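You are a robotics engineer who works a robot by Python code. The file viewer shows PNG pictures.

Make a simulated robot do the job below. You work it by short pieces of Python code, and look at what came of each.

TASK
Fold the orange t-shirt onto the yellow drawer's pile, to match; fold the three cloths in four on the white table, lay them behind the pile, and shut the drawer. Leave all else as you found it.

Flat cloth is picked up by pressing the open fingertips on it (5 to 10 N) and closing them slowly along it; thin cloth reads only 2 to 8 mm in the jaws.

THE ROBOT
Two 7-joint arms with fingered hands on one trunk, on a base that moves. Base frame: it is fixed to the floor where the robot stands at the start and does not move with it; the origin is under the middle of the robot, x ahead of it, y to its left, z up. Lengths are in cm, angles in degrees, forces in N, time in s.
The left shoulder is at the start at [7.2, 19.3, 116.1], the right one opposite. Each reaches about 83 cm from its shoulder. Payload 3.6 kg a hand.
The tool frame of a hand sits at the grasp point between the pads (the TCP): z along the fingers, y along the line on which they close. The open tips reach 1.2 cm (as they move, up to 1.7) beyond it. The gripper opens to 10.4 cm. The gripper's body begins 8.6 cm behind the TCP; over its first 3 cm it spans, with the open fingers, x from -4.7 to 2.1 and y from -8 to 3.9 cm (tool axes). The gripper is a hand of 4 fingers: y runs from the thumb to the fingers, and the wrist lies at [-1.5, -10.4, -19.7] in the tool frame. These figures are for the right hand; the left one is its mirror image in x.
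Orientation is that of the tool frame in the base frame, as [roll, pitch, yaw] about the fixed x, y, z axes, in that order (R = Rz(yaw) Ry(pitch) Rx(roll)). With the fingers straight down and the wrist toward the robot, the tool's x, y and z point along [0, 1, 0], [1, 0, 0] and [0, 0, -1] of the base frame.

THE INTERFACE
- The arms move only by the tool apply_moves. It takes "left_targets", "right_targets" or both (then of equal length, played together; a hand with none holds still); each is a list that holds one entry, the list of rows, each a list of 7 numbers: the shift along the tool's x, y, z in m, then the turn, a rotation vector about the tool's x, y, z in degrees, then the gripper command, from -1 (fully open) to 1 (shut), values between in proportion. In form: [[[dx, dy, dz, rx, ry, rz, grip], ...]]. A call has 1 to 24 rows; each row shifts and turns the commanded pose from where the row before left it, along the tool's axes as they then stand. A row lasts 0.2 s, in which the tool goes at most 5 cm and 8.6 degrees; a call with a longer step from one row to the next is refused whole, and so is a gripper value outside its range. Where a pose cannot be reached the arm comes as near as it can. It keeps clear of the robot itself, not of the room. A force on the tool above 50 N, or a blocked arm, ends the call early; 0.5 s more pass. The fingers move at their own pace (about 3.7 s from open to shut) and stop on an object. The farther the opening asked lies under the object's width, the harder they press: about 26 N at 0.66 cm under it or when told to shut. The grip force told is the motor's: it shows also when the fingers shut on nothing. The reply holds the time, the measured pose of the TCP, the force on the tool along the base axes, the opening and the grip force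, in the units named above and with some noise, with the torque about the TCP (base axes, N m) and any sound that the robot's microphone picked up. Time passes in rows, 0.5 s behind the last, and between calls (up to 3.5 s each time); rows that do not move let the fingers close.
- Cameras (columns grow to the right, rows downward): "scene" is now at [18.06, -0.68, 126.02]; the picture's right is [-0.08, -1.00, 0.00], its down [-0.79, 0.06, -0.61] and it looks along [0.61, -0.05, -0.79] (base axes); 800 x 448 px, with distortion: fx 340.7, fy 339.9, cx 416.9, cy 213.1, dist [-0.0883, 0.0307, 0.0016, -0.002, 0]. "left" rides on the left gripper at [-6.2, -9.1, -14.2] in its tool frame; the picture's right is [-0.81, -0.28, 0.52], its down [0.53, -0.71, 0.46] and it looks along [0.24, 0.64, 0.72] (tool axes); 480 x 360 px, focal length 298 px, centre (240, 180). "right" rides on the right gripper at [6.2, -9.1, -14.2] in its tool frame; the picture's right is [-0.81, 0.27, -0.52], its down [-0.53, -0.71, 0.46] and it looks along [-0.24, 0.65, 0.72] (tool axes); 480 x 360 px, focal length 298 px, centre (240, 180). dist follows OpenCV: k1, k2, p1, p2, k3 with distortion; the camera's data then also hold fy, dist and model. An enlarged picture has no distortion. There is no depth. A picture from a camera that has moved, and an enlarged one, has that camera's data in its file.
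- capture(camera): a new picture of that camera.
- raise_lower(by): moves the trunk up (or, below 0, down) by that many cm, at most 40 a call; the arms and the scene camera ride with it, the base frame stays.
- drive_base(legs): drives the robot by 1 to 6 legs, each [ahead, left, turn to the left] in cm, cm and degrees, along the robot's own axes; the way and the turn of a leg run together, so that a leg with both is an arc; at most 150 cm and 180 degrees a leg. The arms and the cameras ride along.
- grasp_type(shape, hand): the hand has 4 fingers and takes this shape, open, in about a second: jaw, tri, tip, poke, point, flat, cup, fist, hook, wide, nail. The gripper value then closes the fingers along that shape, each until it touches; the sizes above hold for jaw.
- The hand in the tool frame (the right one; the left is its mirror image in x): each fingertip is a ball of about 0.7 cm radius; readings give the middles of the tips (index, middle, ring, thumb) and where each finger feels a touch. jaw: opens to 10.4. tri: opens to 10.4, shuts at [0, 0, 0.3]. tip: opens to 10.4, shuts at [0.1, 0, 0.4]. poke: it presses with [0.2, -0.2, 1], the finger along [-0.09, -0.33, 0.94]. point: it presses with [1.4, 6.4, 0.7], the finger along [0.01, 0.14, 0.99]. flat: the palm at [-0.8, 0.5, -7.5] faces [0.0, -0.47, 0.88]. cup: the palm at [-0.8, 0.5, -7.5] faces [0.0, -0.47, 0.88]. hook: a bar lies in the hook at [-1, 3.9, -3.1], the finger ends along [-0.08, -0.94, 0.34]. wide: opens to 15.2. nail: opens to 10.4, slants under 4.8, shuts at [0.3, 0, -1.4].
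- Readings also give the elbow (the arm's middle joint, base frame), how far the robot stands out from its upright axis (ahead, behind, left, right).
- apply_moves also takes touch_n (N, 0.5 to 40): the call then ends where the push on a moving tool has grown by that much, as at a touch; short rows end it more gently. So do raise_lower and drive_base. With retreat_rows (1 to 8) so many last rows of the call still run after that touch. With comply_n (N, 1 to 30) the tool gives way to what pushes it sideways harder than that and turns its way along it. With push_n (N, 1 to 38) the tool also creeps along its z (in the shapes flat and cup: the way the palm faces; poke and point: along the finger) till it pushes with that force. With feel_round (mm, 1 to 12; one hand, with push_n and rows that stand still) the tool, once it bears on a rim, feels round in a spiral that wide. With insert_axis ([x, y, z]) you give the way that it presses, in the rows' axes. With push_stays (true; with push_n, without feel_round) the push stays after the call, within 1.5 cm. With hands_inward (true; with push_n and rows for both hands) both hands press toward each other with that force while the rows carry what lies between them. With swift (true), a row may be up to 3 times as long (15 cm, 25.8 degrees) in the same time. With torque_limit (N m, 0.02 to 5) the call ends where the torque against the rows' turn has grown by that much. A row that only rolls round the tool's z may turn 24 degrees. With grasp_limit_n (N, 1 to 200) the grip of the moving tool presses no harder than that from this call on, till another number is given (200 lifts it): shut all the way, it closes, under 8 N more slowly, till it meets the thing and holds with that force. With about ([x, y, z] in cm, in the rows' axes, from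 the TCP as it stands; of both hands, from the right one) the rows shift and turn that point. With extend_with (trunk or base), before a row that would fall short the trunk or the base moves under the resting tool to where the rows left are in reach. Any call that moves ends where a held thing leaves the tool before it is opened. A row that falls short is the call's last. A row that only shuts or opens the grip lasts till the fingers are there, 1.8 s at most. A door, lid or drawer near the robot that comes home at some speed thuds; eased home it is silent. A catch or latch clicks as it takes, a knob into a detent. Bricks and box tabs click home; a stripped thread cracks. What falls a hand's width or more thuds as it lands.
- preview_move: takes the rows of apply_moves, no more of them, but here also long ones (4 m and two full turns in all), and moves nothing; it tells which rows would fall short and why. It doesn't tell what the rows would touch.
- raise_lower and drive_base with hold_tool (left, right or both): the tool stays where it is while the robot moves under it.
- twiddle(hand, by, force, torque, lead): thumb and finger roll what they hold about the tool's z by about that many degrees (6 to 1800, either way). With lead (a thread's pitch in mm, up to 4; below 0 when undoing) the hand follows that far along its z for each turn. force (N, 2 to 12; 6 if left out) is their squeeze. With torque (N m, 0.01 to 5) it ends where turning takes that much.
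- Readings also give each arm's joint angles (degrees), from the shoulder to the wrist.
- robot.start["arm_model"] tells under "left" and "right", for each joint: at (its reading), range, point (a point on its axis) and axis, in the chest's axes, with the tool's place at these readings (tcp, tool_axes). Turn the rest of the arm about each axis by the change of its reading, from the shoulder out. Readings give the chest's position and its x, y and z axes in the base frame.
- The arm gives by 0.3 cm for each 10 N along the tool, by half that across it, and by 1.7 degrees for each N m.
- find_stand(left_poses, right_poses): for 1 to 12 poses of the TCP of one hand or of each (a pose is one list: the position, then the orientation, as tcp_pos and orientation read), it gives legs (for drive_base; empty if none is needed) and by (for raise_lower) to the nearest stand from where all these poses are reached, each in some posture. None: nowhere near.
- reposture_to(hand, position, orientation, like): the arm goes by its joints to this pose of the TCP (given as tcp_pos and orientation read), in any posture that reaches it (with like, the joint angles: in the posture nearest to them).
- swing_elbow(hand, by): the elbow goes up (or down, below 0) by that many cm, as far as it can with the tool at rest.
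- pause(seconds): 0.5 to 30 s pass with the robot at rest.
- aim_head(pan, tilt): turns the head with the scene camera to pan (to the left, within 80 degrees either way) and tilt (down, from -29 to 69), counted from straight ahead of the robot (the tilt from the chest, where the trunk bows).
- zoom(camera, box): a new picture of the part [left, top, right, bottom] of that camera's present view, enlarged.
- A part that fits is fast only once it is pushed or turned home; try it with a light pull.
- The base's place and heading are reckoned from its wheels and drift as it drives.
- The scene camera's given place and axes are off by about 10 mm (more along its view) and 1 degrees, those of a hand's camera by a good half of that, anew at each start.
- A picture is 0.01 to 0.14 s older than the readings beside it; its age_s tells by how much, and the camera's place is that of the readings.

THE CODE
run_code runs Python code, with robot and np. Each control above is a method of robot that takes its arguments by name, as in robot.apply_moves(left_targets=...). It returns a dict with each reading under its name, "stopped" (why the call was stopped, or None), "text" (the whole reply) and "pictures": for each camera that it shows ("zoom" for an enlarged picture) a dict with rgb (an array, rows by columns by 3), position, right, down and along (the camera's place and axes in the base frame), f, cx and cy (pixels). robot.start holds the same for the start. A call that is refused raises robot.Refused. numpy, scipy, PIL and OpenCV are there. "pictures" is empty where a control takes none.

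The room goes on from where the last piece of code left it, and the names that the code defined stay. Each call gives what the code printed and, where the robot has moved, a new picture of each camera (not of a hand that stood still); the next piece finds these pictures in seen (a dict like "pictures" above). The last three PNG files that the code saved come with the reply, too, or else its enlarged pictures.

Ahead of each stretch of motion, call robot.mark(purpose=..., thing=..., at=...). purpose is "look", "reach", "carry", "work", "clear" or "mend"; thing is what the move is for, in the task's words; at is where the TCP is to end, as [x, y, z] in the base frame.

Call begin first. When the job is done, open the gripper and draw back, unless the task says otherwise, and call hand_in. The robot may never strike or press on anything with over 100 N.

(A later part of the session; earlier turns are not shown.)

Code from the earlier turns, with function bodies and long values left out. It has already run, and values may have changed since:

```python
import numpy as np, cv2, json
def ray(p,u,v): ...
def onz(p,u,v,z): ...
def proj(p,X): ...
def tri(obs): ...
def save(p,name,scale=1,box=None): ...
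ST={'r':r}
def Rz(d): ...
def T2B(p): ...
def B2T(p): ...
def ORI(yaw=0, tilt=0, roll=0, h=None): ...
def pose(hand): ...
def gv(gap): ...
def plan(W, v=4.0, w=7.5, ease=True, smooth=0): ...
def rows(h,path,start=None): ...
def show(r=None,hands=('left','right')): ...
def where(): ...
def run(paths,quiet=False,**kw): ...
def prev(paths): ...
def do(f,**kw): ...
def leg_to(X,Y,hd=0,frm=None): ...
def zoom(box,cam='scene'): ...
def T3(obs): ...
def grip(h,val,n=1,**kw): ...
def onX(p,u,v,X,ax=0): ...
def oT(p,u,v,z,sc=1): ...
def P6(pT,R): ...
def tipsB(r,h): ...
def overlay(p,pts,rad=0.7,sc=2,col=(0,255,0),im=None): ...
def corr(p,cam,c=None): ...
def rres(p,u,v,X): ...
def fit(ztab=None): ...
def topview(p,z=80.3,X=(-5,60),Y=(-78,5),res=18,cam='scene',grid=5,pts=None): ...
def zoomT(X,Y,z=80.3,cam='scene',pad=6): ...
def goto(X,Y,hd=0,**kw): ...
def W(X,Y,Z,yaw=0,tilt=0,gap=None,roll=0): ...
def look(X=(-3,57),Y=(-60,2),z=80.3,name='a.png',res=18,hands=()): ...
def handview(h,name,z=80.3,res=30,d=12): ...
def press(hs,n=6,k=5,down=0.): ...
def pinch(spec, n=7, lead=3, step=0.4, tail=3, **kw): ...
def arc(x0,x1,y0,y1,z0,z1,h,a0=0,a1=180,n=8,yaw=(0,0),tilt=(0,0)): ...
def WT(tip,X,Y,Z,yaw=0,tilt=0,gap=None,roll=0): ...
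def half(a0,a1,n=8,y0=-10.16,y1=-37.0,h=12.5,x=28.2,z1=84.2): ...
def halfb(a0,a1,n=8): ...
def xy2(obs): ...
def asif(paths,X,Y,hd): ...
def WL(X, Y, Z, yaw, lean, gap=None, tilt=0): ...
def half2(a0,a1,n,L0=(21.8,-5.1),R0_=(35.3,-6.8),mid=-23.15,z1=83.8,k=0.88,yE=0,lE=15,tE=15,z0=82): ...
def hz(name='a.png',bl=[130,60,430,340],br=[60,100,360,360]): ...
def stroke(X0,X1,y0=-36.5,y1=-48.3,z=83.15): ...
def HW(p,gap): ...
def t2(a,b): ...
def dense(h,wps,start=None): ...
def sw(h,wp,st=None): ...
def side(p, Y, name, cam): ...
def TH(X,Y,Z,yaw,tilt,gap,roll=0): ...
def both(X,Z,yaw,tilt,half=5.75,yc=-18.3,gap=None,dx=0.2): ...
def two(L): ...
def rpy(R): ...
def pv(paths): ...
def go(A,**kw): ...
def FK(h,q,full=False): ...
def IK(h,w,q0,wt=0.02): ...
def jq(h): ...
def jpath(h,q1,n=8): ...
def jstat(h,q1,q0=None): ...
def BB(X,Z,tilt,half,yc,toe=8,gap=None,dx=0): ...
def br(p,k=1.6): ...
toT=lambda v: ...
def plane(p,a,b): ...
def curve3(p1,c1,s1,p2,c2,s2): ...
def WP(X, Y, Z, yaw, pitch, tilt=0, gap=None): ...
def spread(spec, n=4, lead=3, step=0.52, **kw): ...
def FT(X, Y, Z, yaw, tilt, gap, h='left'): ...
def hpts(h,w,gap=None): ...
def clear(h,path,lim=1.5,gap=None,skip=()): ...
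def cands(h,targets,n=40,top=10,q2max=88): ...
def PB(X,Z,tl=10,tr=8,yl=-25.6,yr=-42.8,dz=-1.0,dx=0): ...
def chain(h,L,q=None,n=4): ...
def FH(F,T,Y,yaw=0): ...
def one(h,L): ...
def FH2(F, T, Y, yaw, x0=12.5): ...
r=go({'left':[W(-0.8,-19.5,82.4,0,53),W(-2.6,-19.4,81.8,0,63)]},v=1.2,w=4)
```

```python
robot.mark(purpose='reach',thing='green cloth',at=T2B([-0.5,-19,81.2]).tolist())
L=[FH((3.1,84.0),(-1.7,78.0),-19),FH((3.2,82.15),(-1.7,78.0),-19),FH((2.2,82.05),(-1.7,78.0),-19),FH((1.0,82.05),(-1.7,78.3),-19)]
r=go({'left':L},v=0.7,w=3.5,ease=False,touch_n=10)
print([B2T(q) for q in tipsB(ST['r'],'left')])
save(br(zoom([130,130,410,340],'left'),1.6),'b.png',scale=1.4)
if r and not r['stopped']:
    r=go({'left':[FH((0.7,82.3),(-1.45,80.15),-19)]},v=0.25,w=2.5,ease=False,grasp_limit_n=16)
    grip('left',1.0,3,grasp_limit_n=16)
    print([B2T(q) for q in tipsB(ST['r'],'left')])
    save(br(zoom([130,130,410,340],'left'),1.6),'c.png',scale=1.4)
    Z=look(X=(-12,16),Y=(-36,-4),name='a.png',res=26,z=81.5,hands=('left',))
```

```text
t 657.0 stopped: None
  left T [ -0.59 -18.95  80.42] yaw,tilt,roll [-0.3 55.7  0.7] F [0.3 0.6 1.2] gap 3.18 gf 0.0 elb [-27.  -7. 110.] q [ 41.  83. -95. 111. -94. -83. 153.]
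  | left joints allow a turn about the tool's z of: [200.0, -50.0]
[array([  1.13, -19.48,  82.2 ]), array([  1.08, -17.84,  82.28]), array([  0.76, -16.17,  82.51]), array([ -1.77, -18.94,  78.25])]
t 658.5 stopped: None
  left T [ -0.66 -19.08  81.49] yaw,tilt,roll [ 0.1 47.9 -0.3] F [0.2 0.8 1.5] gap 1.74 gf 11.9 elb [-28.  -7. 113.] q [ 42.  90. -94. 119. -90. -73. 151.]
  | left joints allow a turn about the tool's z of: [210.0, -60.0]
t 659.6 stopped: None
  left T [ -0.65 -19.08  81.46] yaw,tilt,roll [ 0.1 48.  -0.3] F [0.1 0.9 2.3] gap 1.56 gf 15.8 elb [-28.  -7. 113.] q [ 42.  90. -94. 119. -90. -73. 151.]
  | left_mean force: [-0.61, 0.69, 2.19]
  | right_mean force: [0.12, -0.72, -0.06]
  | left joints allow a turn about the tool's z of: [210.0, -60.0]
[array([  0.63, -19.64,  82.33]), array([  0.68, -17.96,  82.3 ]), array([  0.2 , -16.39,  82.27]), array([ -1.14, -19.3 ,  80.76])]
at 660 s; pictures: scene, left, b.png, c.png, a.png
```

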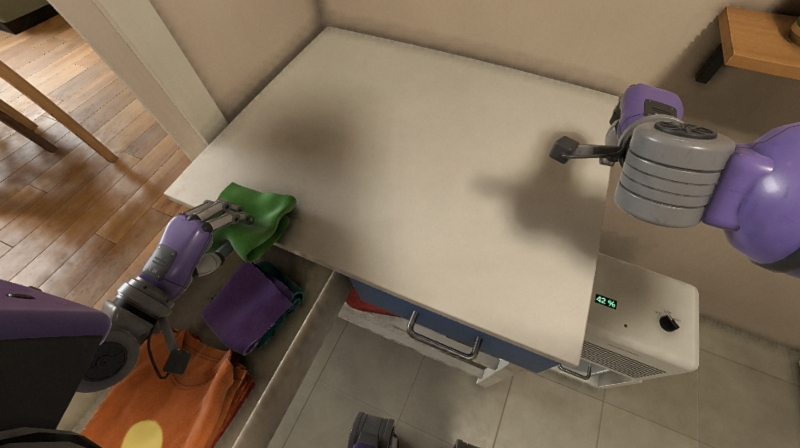

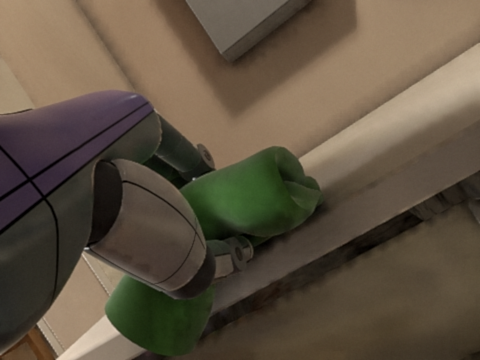

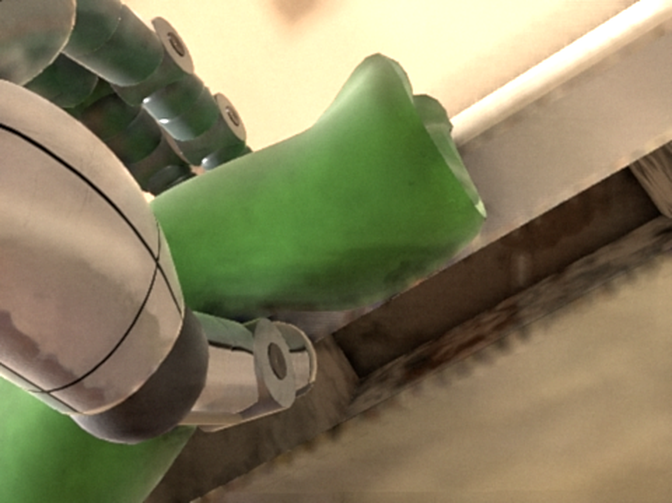

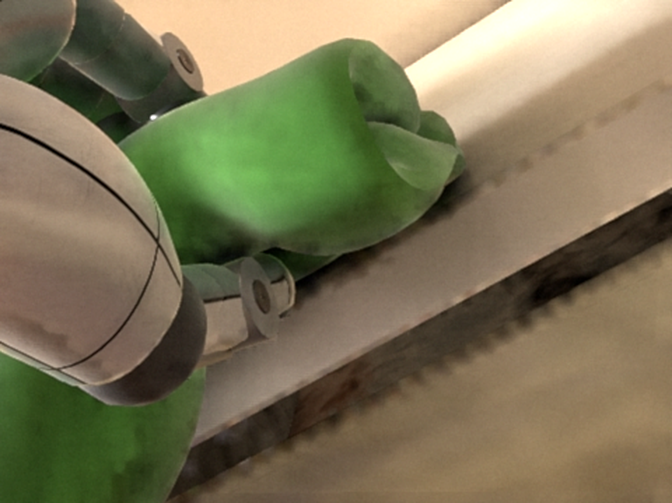

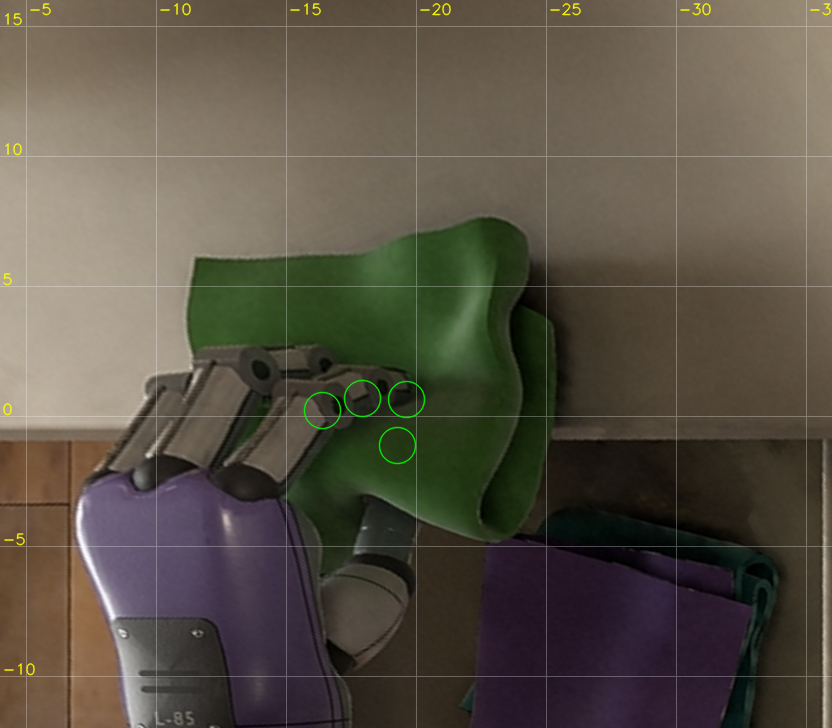

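```python
robot.mark(purpose='carry',thing='green cloth',at=T2B([-9.2,-19.6,70.9]).tolist())
L=[W(-2.2,-19.1,82.6,0,50),W(-7,-19.3,82.6,-2,52),W(-9,-19.5,80.3,-4,53),W(-7.2,-19.7,77,-5,54),W(-4.2,-19.8,75.6,-5,54)]
L2=[W(-3.6,-19.8,74.2,-5,54),W(-6,-19.7,73.2,-5,53),W(-8.2,-19.6,72,-5,48),W(-9.2,-19.6,70.9,-5,40)]
print(clear('left',L[1:]+L2,1.5,gap=1.5))
print(pv({'left':[(a,b,1.) for a,b,_ in L+L2]}))
r=go({'left':L},v=1.8,w=4,smooth=1)
save(br(zoomT((-20,4),(-32,-8),70),1.7),'a.png')
save(br(robot.capture(camera='left')['pictures']['left'],1.7),'c.png',scale=1.6)
```

```text
{('wrist', 'pile'): (0.7, 5), ('thB', 'pile'): (0.2, 7), ('thB2', 'pile'): (0.6, 6)}
every row is in reach
t 662.3 stopped: None
  left T [ -4.25 -19.73  75.57] yaw,tilt,roll [-5.1 53.6  0. ] F [-0.4  0.4 -0.3] gap 1.54 gf 16.2 elb [-27.  -8. 107.] q [  40.   77. -101.  100. -100.  -86.  158.]
  | left joints allow a turn about the tool's z of: [100.0, -30.0]
at 663 s; pictures: scene, left, a.png, c.png
```

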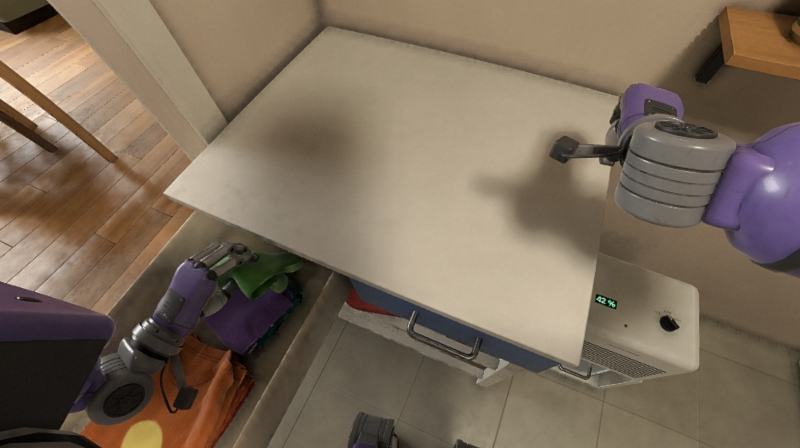

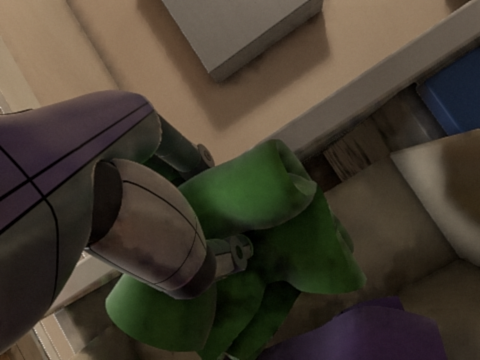

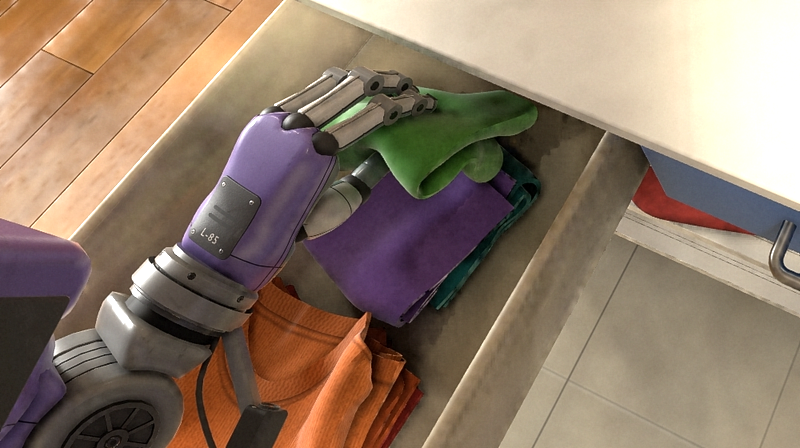

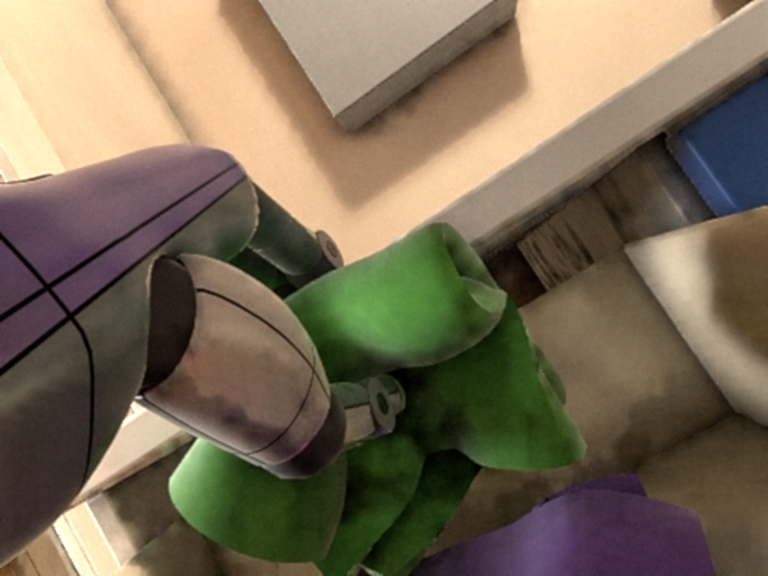

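```python
L=[W(-3.3,-17.2,75.6,-5,50),W(-3.9,-17.6,74.2,-5,49),W(-6.0,-18.7,73.1,-5,48),W(-7.9,-19.6,72.1,-5,44)]
print(clear('left',L,1.5,gap=1.5))
r=go({'left':L},v=1.1,w=4,touch_n=8)
save(br(zoomT((-20,4),(-32,-6),70),1.7),'a.png')
save(br(robot.capture(camera='left')['pictures']['left'],1.8),'c.png',scale=1.6)
```

```text
{('f', 'top'): (0.9, 0), ('thB2', 'pile'): (1.4, 3)}
t 666.5 stopped: None
  left T [ -7.82 -19.64  72.07] yaw,tilt,roll [-5.1 44.   0.1] F [-0.4  0.6 -0.2] gap 1.32 gf 16.0 elb [-28.  -8. 107.] q [  37.   78. -102.  100.  -98.  -81.  157.]
  | left joints allow a turn about the tool's z of: [90.0, -40.0]
at 667 s; pictures: scene, left, a.png, c.png
```

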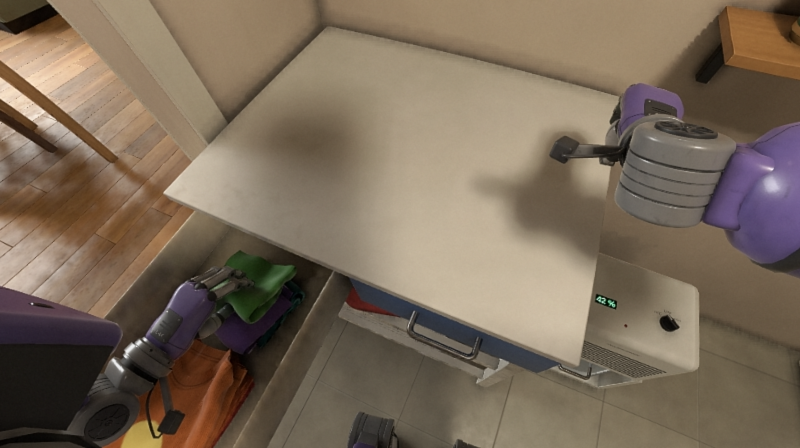

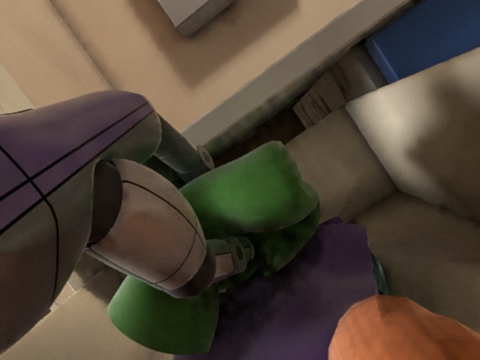

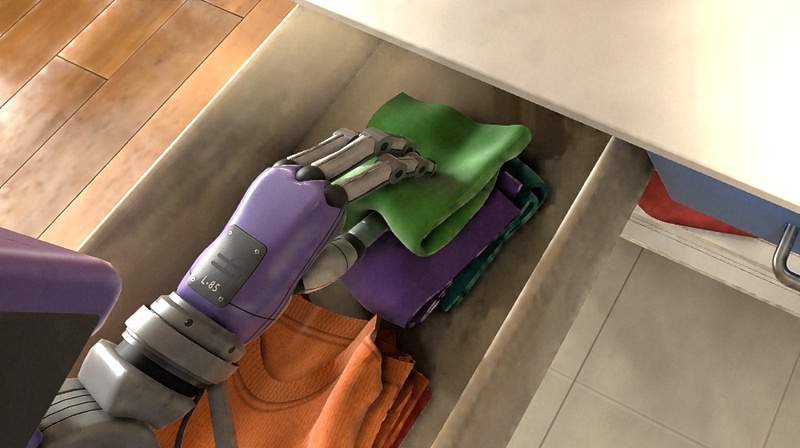

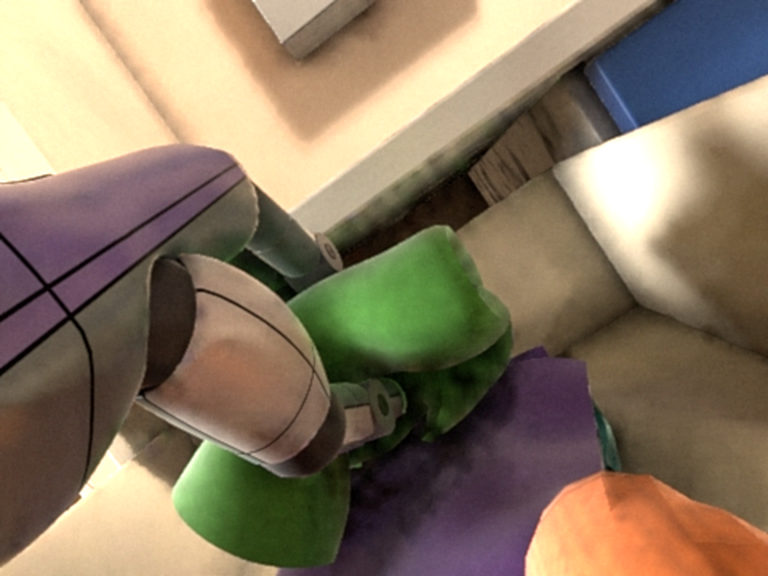

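```python
p=zoom([190,190,340,302],'left');im=(np.clip(p['rgb']/255.*3.2,0,1)**0.8*255).astype(np.uint8);save(im,'a.png',scale=1.8)
save(br(zoom([235,250,315,315]),2.0),'b.png')
```

```text
at 667 s; pictures: a.png, b.png
```

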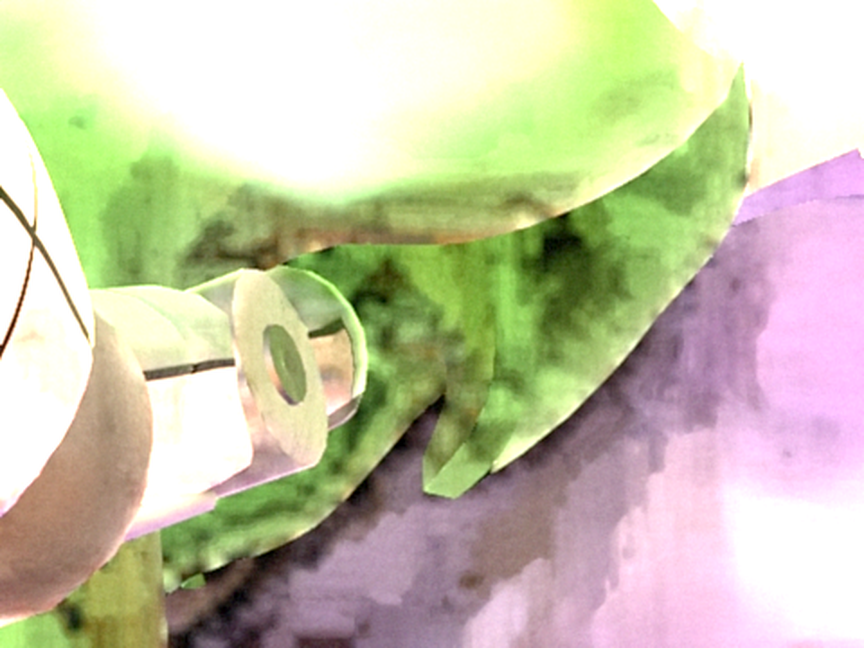

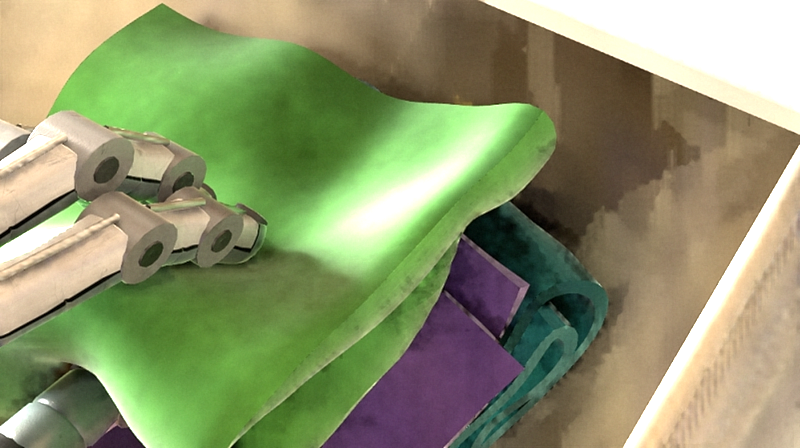

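```python
print(oT(corr(p,'left'),440,490,68.3,1.8),oT(corr(p,'left'),740,200,69.5,1.8),oT(corr(p,'left'),180,585,68.3,1.8))
L=[W(-9.2,-20.1,71.8,-5,42),W(-10.3,-20.4,71.3,-5,39)]
print(clear('left',L,1.5,gap=1.5))
r=go({'left':L},v=0.9,w=3,touch_n=8)
p=zoom([170,170,370,320],'left');im=(np.clip(p['rgb']/255.*2.6,0,1)**0.8*255).astype(np.uint8);save(im,'a.png',scale=1.8)
save(br(zoom([205,245,315,335]),1.9),'b.png')
save(np.clip(topview(zoomT((-20,4),(-32,-6),70),70,(-22,6),(-36,-4),26)*1.7,0,255).astype(np.uint8),'c.png')
```

```text
[ -5.96 -19.64  68.3 ] [ -6.44 -24.27  69.5 ] [ -4.24 -15.7   68.3 ]
{('thB', 'pile'): (0.2, 1), ('thB2', 'pile'): (1.3, 1)}
t 668.2 stopped: None
  left T [-10.33 -20.38  71.35] yaw,tilt,roll [-4.9 39.   0.1] F [-0.1  0.5 -0.1] gap 1.32 gf 15.5 elb [-28.  -8. 107.] q [  35.   79. -103.  103.  -96.  -79.  155.]
  | left joints allow a turn about the tool's z of: [90.0, -40.0]
at 669 s; pictures: scene, left, a.png, b.png, c.png
```

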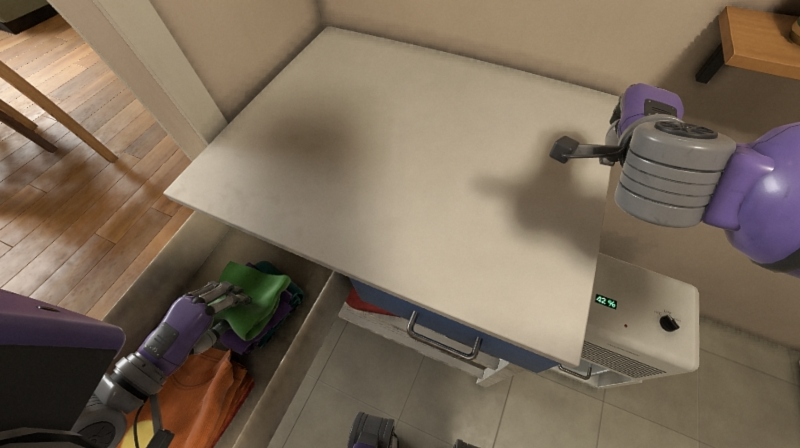

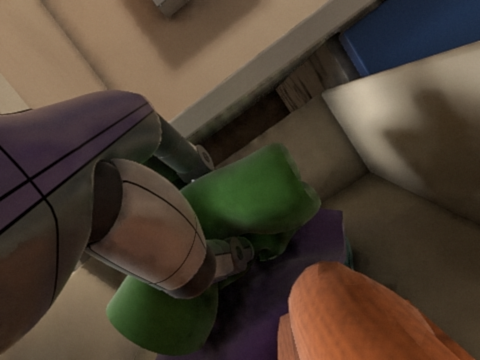

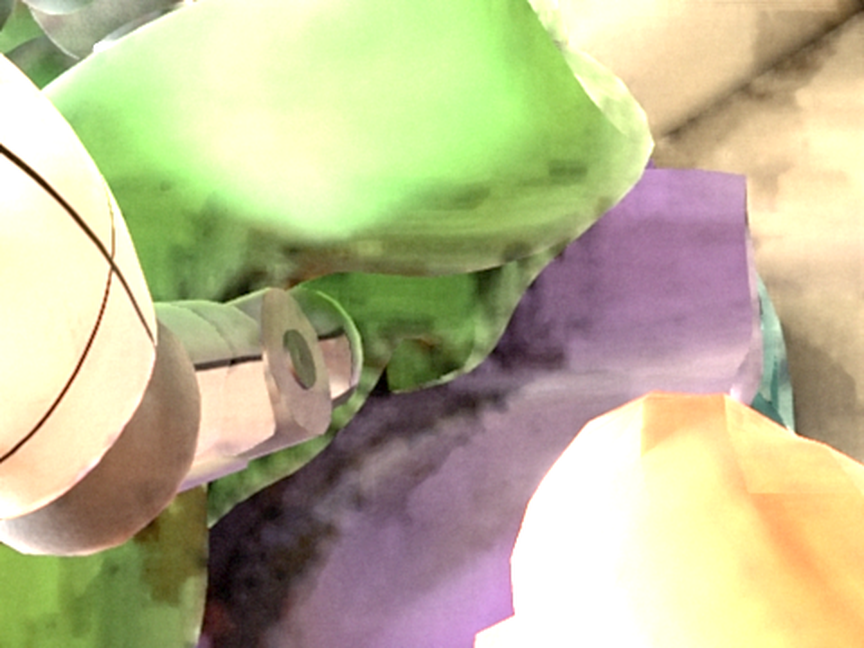

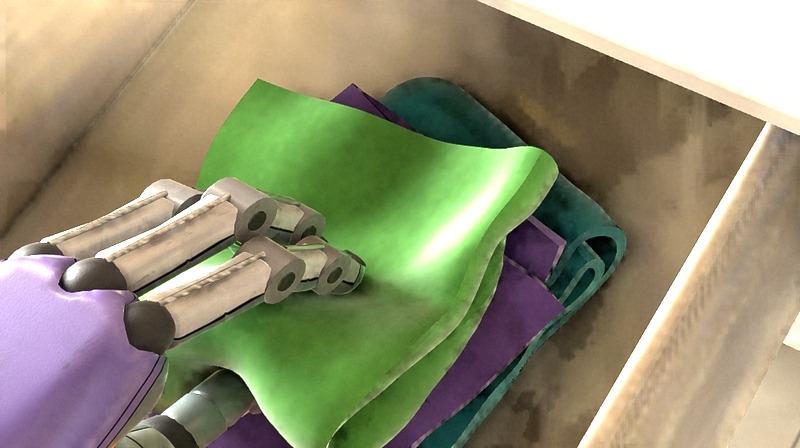

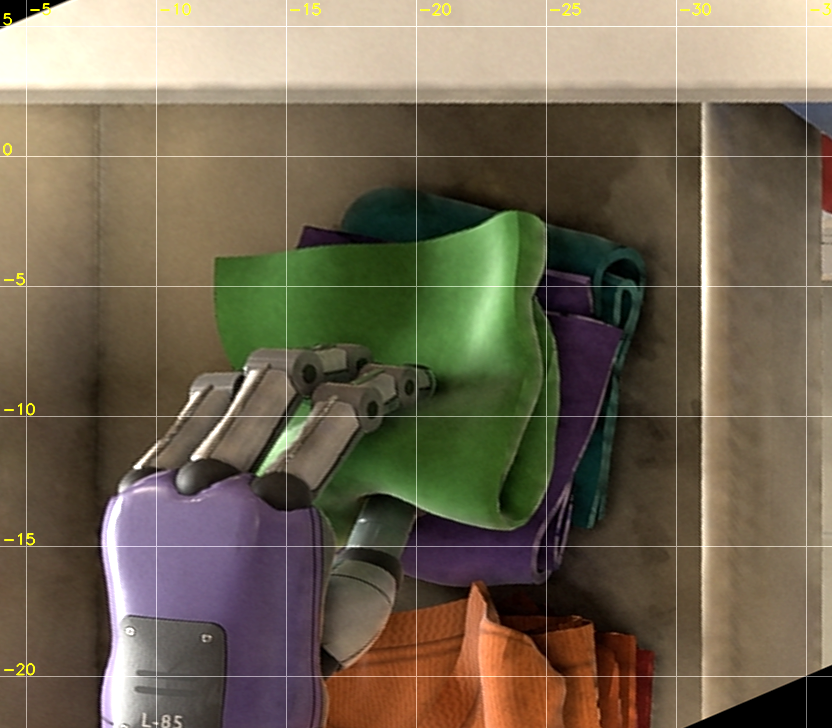

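```python
robot.mark(purpose='mend',thing='green cloth',at=T2B([-8.6,-19,74]).tolist())
r=go({'left':[W(-9.6,-19.6,72.6,-5,42),W(-8.6,-19.0,74.2,-5,46)]},v=0.9,w=3)
p=zoom([150,150,410,345],'left');im=(np.clip(p['rgb']/255.*2.3,0,1)**0.8*255).astype(np.uint8);save(im,'a.png',scale=1.8)
save(br(zoom([205,240,315,330]),1.9),'b.png')
```

```text
t 670.0 stopped: None
  left T [ -8.61 -19.04  74.18] yaw,tilt,roll [-5.3 45.9 -0.1] F [-0.5  0.5 -0.2] gap 1.32 gf 15.8 elb [-28.  -8. 108.] q [  35.   80. -102.  102. -100.  -84.  158.]
  | left joints allow a turn about the tool's z of: [100.0, -30.0]
at 670 s; pictures: scene, left, a.png, b.png
```

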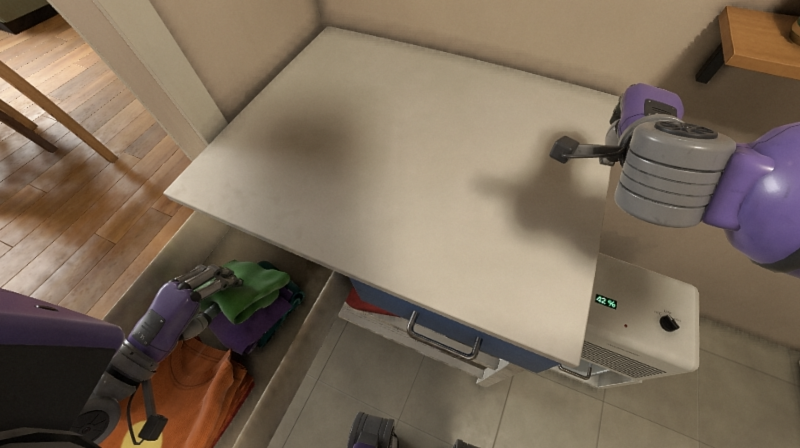

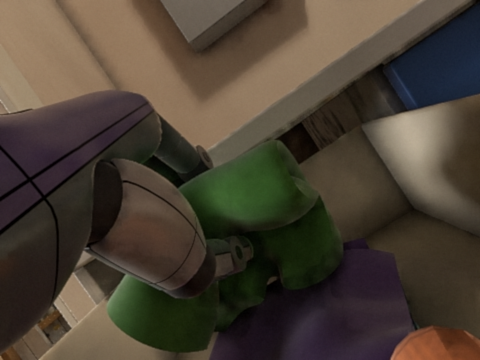

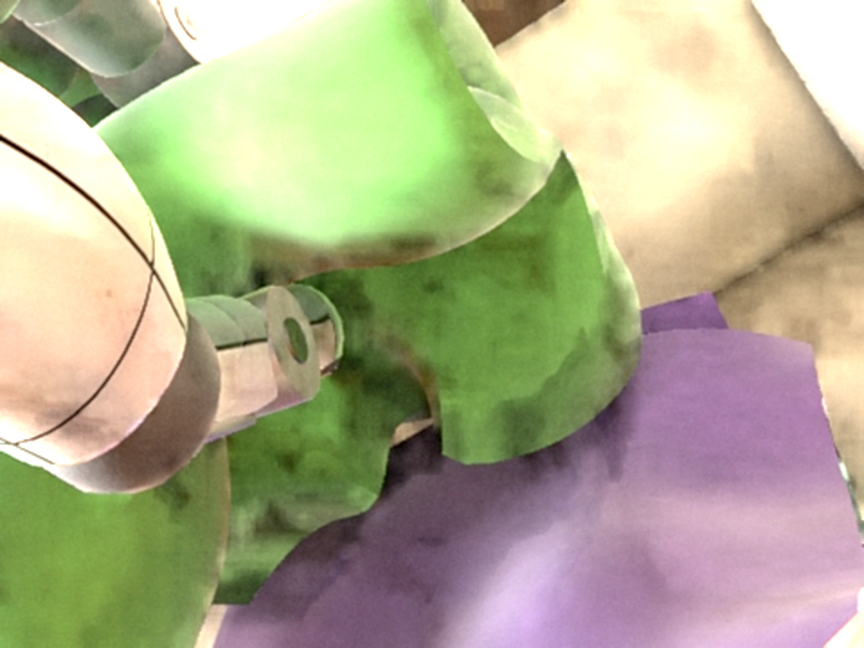

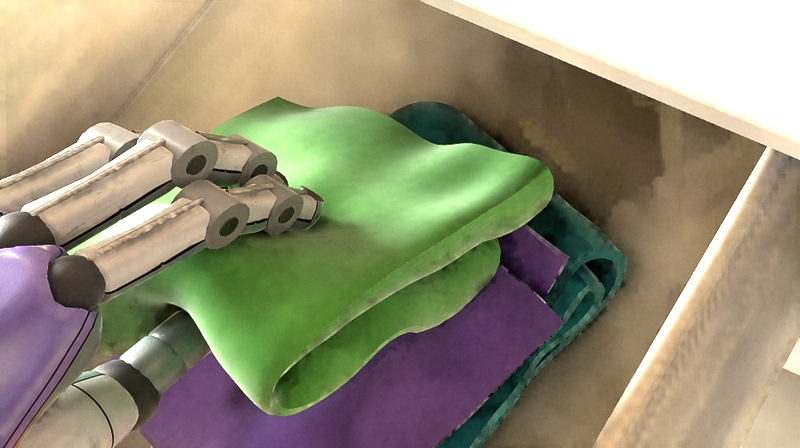

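```python
r=go({'left':[W(-7.6,-19.0,75.6,-5,50),W(-4.6,-19.4,76.0,-5,53)]},v=1.0,w=3)
p=robot.capture(camera='left')['pictures']['left'];im=(np.clip(p['rgb']/255.*2.0,0,1)**0.8*255).astype(np.uint8);save(im,'a.png',scale=1.8)
save(br(zoom([205,230,315,320]),1.9),'b.png')
```

```text
t 671.9 stopped: None
  left T [ -4.6  -19.32  75.94] yaw,tilt,roll [-5.  53.2  0. ] F [-0.2  0.5 -0.4] gap 1.34 gf 15.7 elb [-28.  -8. 107.] q [  38.   78.  -98.  101. -100.  -85.  158.]
  | left joints allow a turn about the tool's z of: [100.0, -30.0]
at 672 s; pictures: scene, left, a.png, b.png
```

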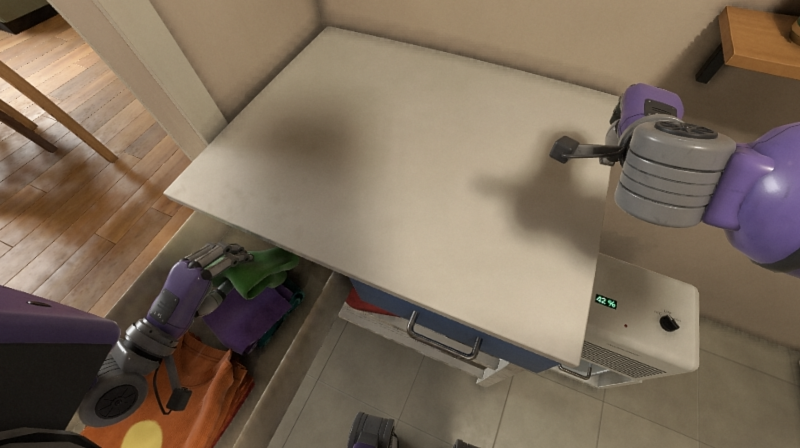

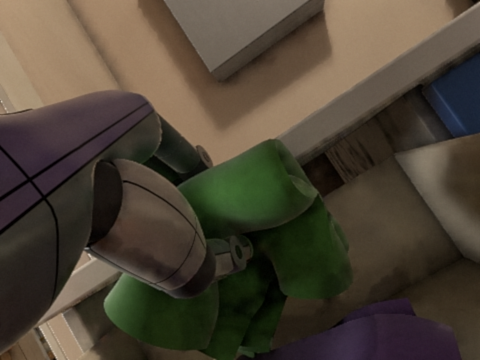

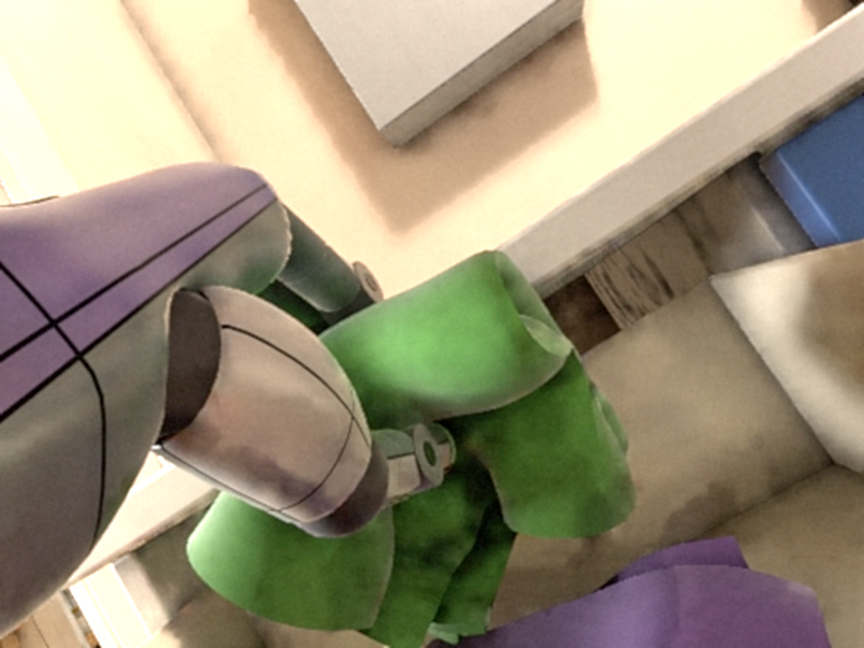

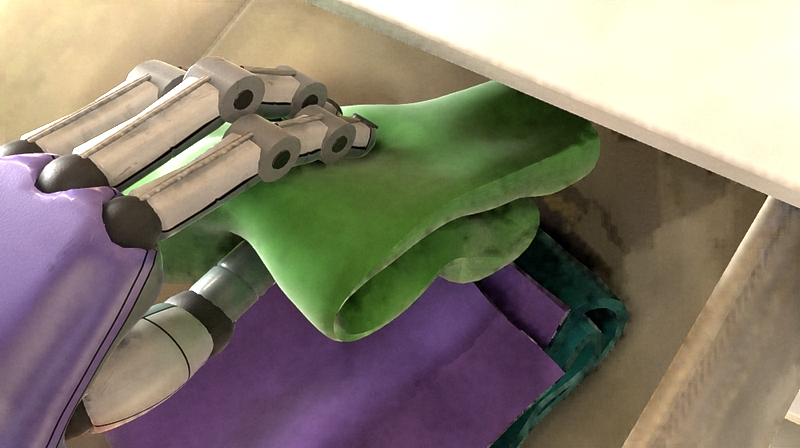

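```python
robot.mark(purpose='carry',thing='green cloth',at=T2B([-10,-19.9,71.2]).tolist())
L=[W(-3.2,-19.0,75.0,-5,52),W(-3.2,-20.7,74.2,-5,51),W(-4.6,-20.9,73.0,-5,48),W(-7.4,-20.4,72.2,-5,45),W(-10.6,-19.9,71.4,-5,39)]
print(clear('left',L,1.5,gap=1.5))
r=go({'left':L},v=1.0,w=3,touch_n=8)
p=zoom([150,150,410,345],'left');im=(np.clip(p['rgb']/255.*2.3,0,1)**0.8*255).astype(np.uint8);save(im,'a.png',scale=1.8)
save(br(zoom([205,245,315,335]),1.9),'b.png')
save(np.clip(topview(zoomT((-20,4),(-32,-6),70),70,(-22,6),(-36,-4),26)*1.7,0,255).astype(np.uint8),'c.png')
```

```text
{('f', 'top'): (1.1, 0), ('thB2', 'pile'): (1.4, 4), ('thB', 'pile'): (0.3, 4)}
t 677.1 stopped: None
  left T [-10.64 -19.92  71.44] yaw,tilt,roll [-4.9 38.9  0.1] F [-0.1  0.5 -0.1] gap 1.36 gf 16.0 elb [-29.  -8. 108.] q [  32.   80. -101.  103.  -97.  -79.  156.]
  | left joints allow a turn about the tool's z of: [90.0, -40.0]
at 677 s; pictures: scene, left, a.png, b.png, c.png
```

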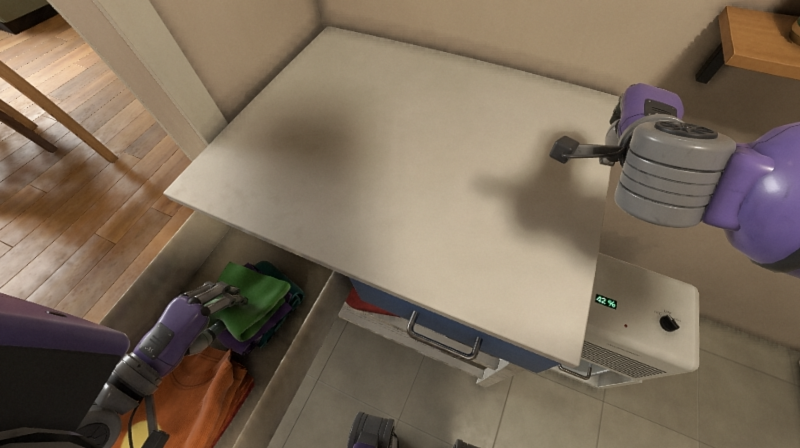

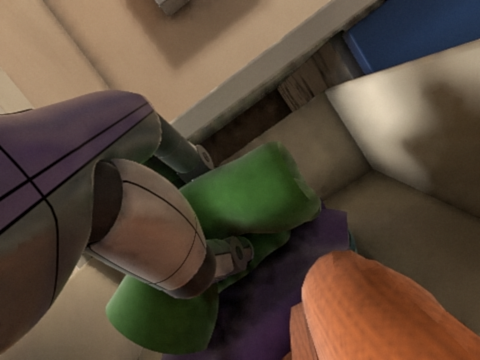

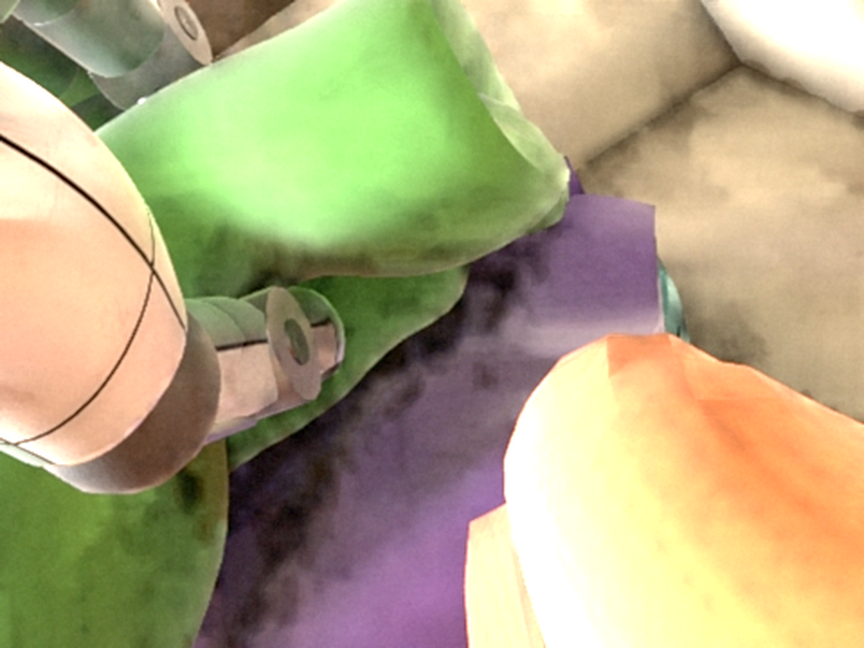

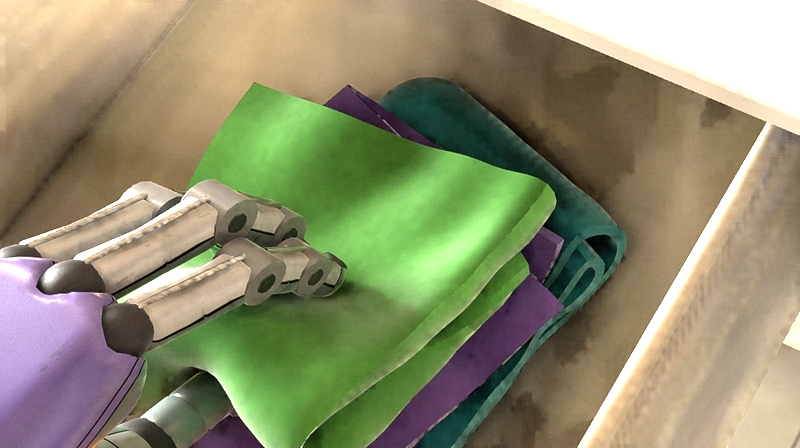

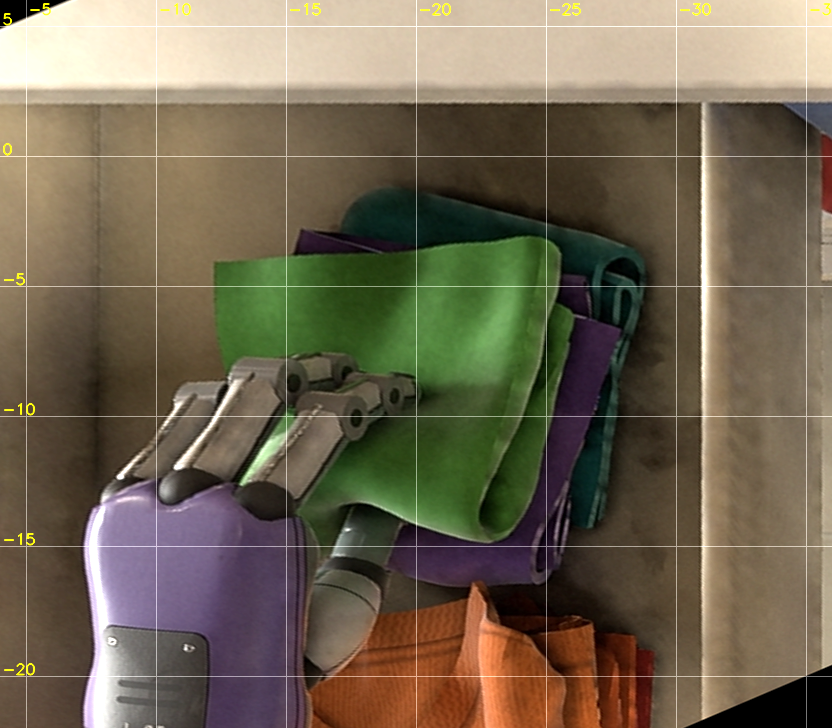

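```python
r=go({'left':[W(-10.2,-20.5,70.8,-6,29)]},v=0.6,w=3,touch_n=8)
print([B2T(q) for q in tipsB(ST['r'],'left')])
L=[FH((-9.1,71.3),(-12.7,70.0),-20.2,-6),FH((-9.2,71.3),(-14.4,70.3),-20.1,-6),FH((-9.3,71.5),(-15.9,71.1),-19.9,-6)]
L2=[FH((-9.3,73.6),(-16.0,73.2),-19.9,-6),W(-12,-19.9,79,-6,16,5)]
print(clear('left',L+L2,1.5))
robot.mark(purpose='clear',thing='green cloth',at=T2B([-12,-19.9,79]).tolist())
r=go({'left':L},v=0.4,w=2.6,ease=False,touch_n=8,grasp_limit_n=200)
if r and not r['stopped']:
    r=go({'left':L2},v=1.8,w=4)
Z=zoomT((-22,4),(-32,-6),69);save(br(Z,1.8),'a.png')
save(br(robot.capture(camera='left')['pictures']['left'],1.8),'b.png',scale=1.6)
save(np.clip(topview(Z,69.5,(-22,6),(-36,-4),26)*1.7,0,255).astype(np.uint8),'c.png')
```

```text
t 678.8 stopped: None
  left T [-10.2  -20.54  70.85] yaw,tilt,roll [-5.8 29.1 -0.2] F [-0.6  0.8  0. ] gap 1.34 gf 16.8 elb [-29.  -7. 110.] q [ 35.  84. -99. 110. -92. -66. 152.]
  | left joints allow a turn about the tool's z of: [70.0, -70.0]
[array([ -8.86, -21.17,  71.1 ]), array([ -8.76, -19.64,  71.19]), array([ -9.07, -17.89,  71.15]), array([-10.99, -20.7 ,  70.31])]
{('thJ', 'pile'): (0.8, 1), ('th', 'pile'): (0.6, 2)}
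t 681.2 stopped: None
  left T [-12.59 -20.3   71.55] yaw,tilt,roll [-6.1  4.5  0.1] F [-0.7  0.3  0. ] gap 4.94 gf 0.1 elb [-29.  -7. 117.] q [ 38.  96. -93. 126. -65. -37. 132.]
  | left joints allow a turn about the tool's z of: [40.0, -110.0]
t 682.7 stopped: None
  left T [-11.99 -19.85  79.04] yaw,tilt,roll [-6.  16.1 -0. ] F [-0.6  0.3 -0.3] gap 5.08 gf 0.0 elb [-31.  -8. 122.] q [  43.  107. -101.  132.  -85.  -46.  148.]
  | left joints allow a turn about the tool's z of: [140.0, -40.0]
at 683 s; pictures: scene, left, a.png, b.png, c.png
```

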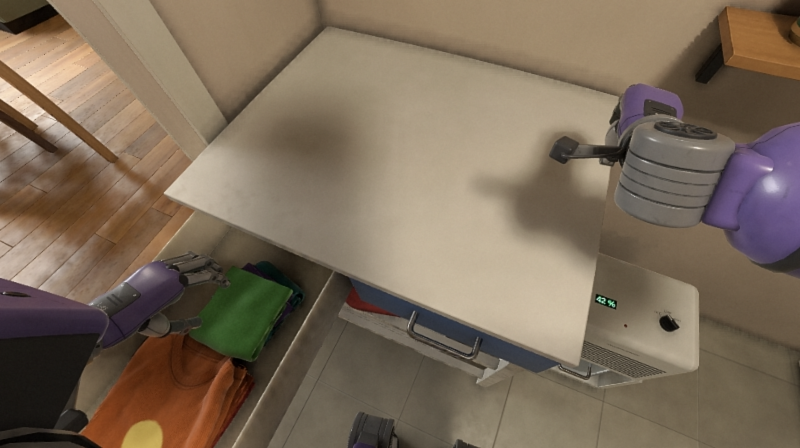

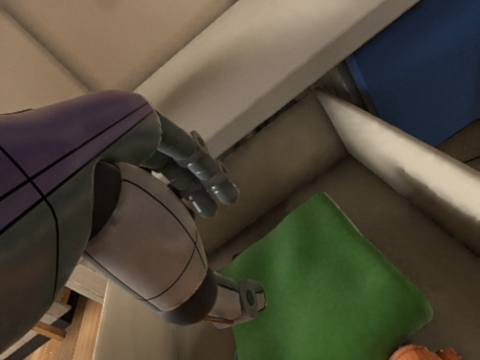

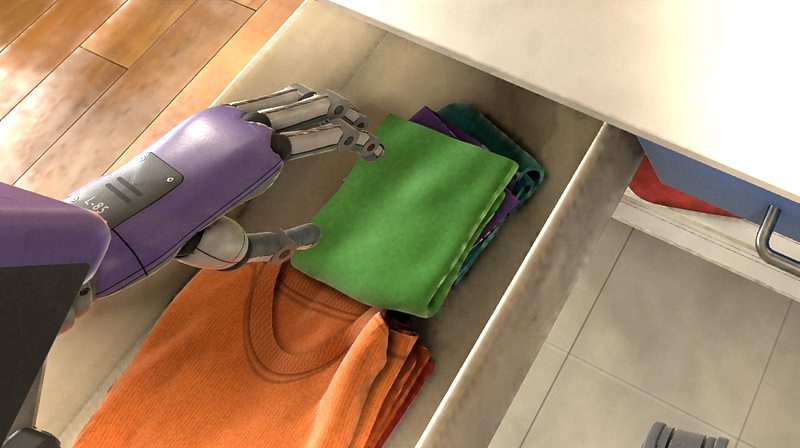

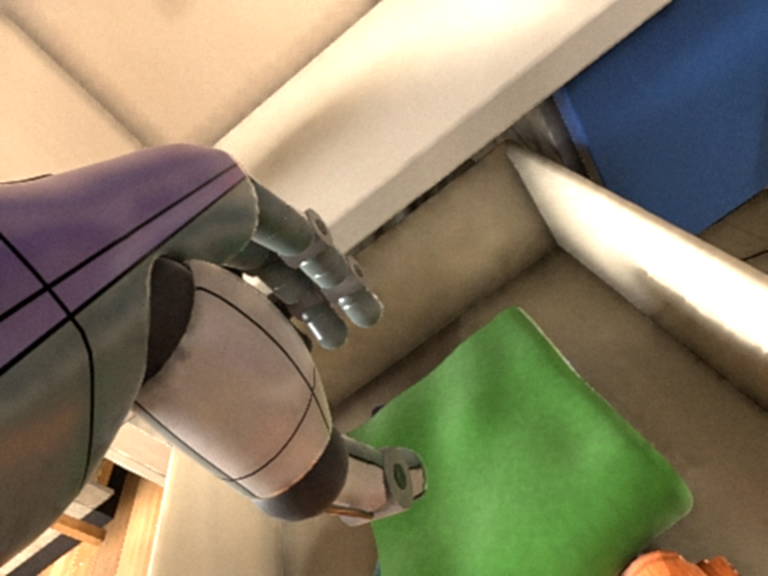

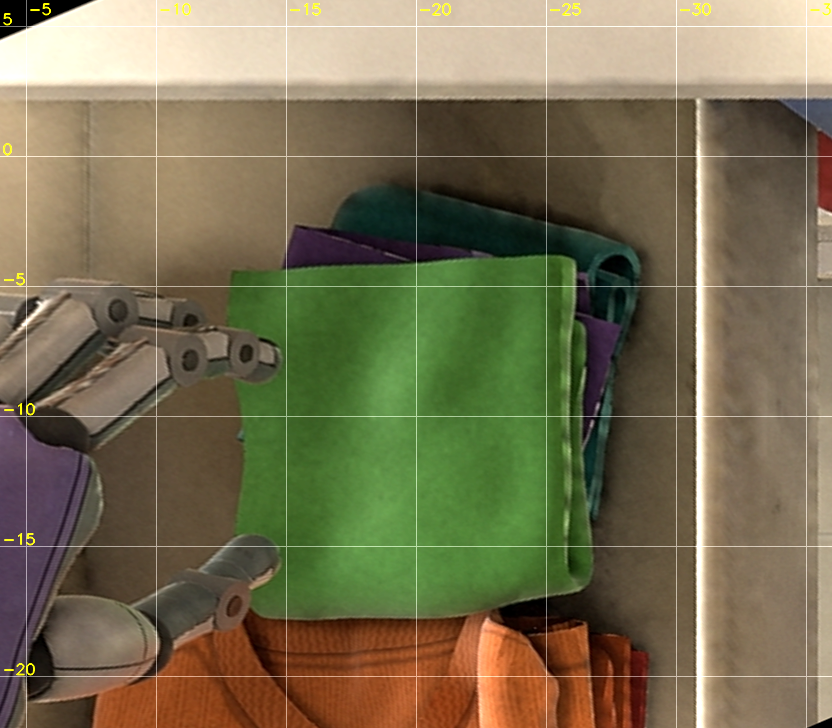

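```python
Z=zoom([185,300,305,400]);save(br(Z,1.9),'a.png',scale=1.4)
Z2=zoom([70,250,330,447]);save(br(Z2,1.6),'b.png',scale=1.3)
save(br(zoom([300,260,480,360],'left'),2.0),'c.png',scale=1.5)
```

```text
at 683 s; pictures: a.png, b.png, c.png
```

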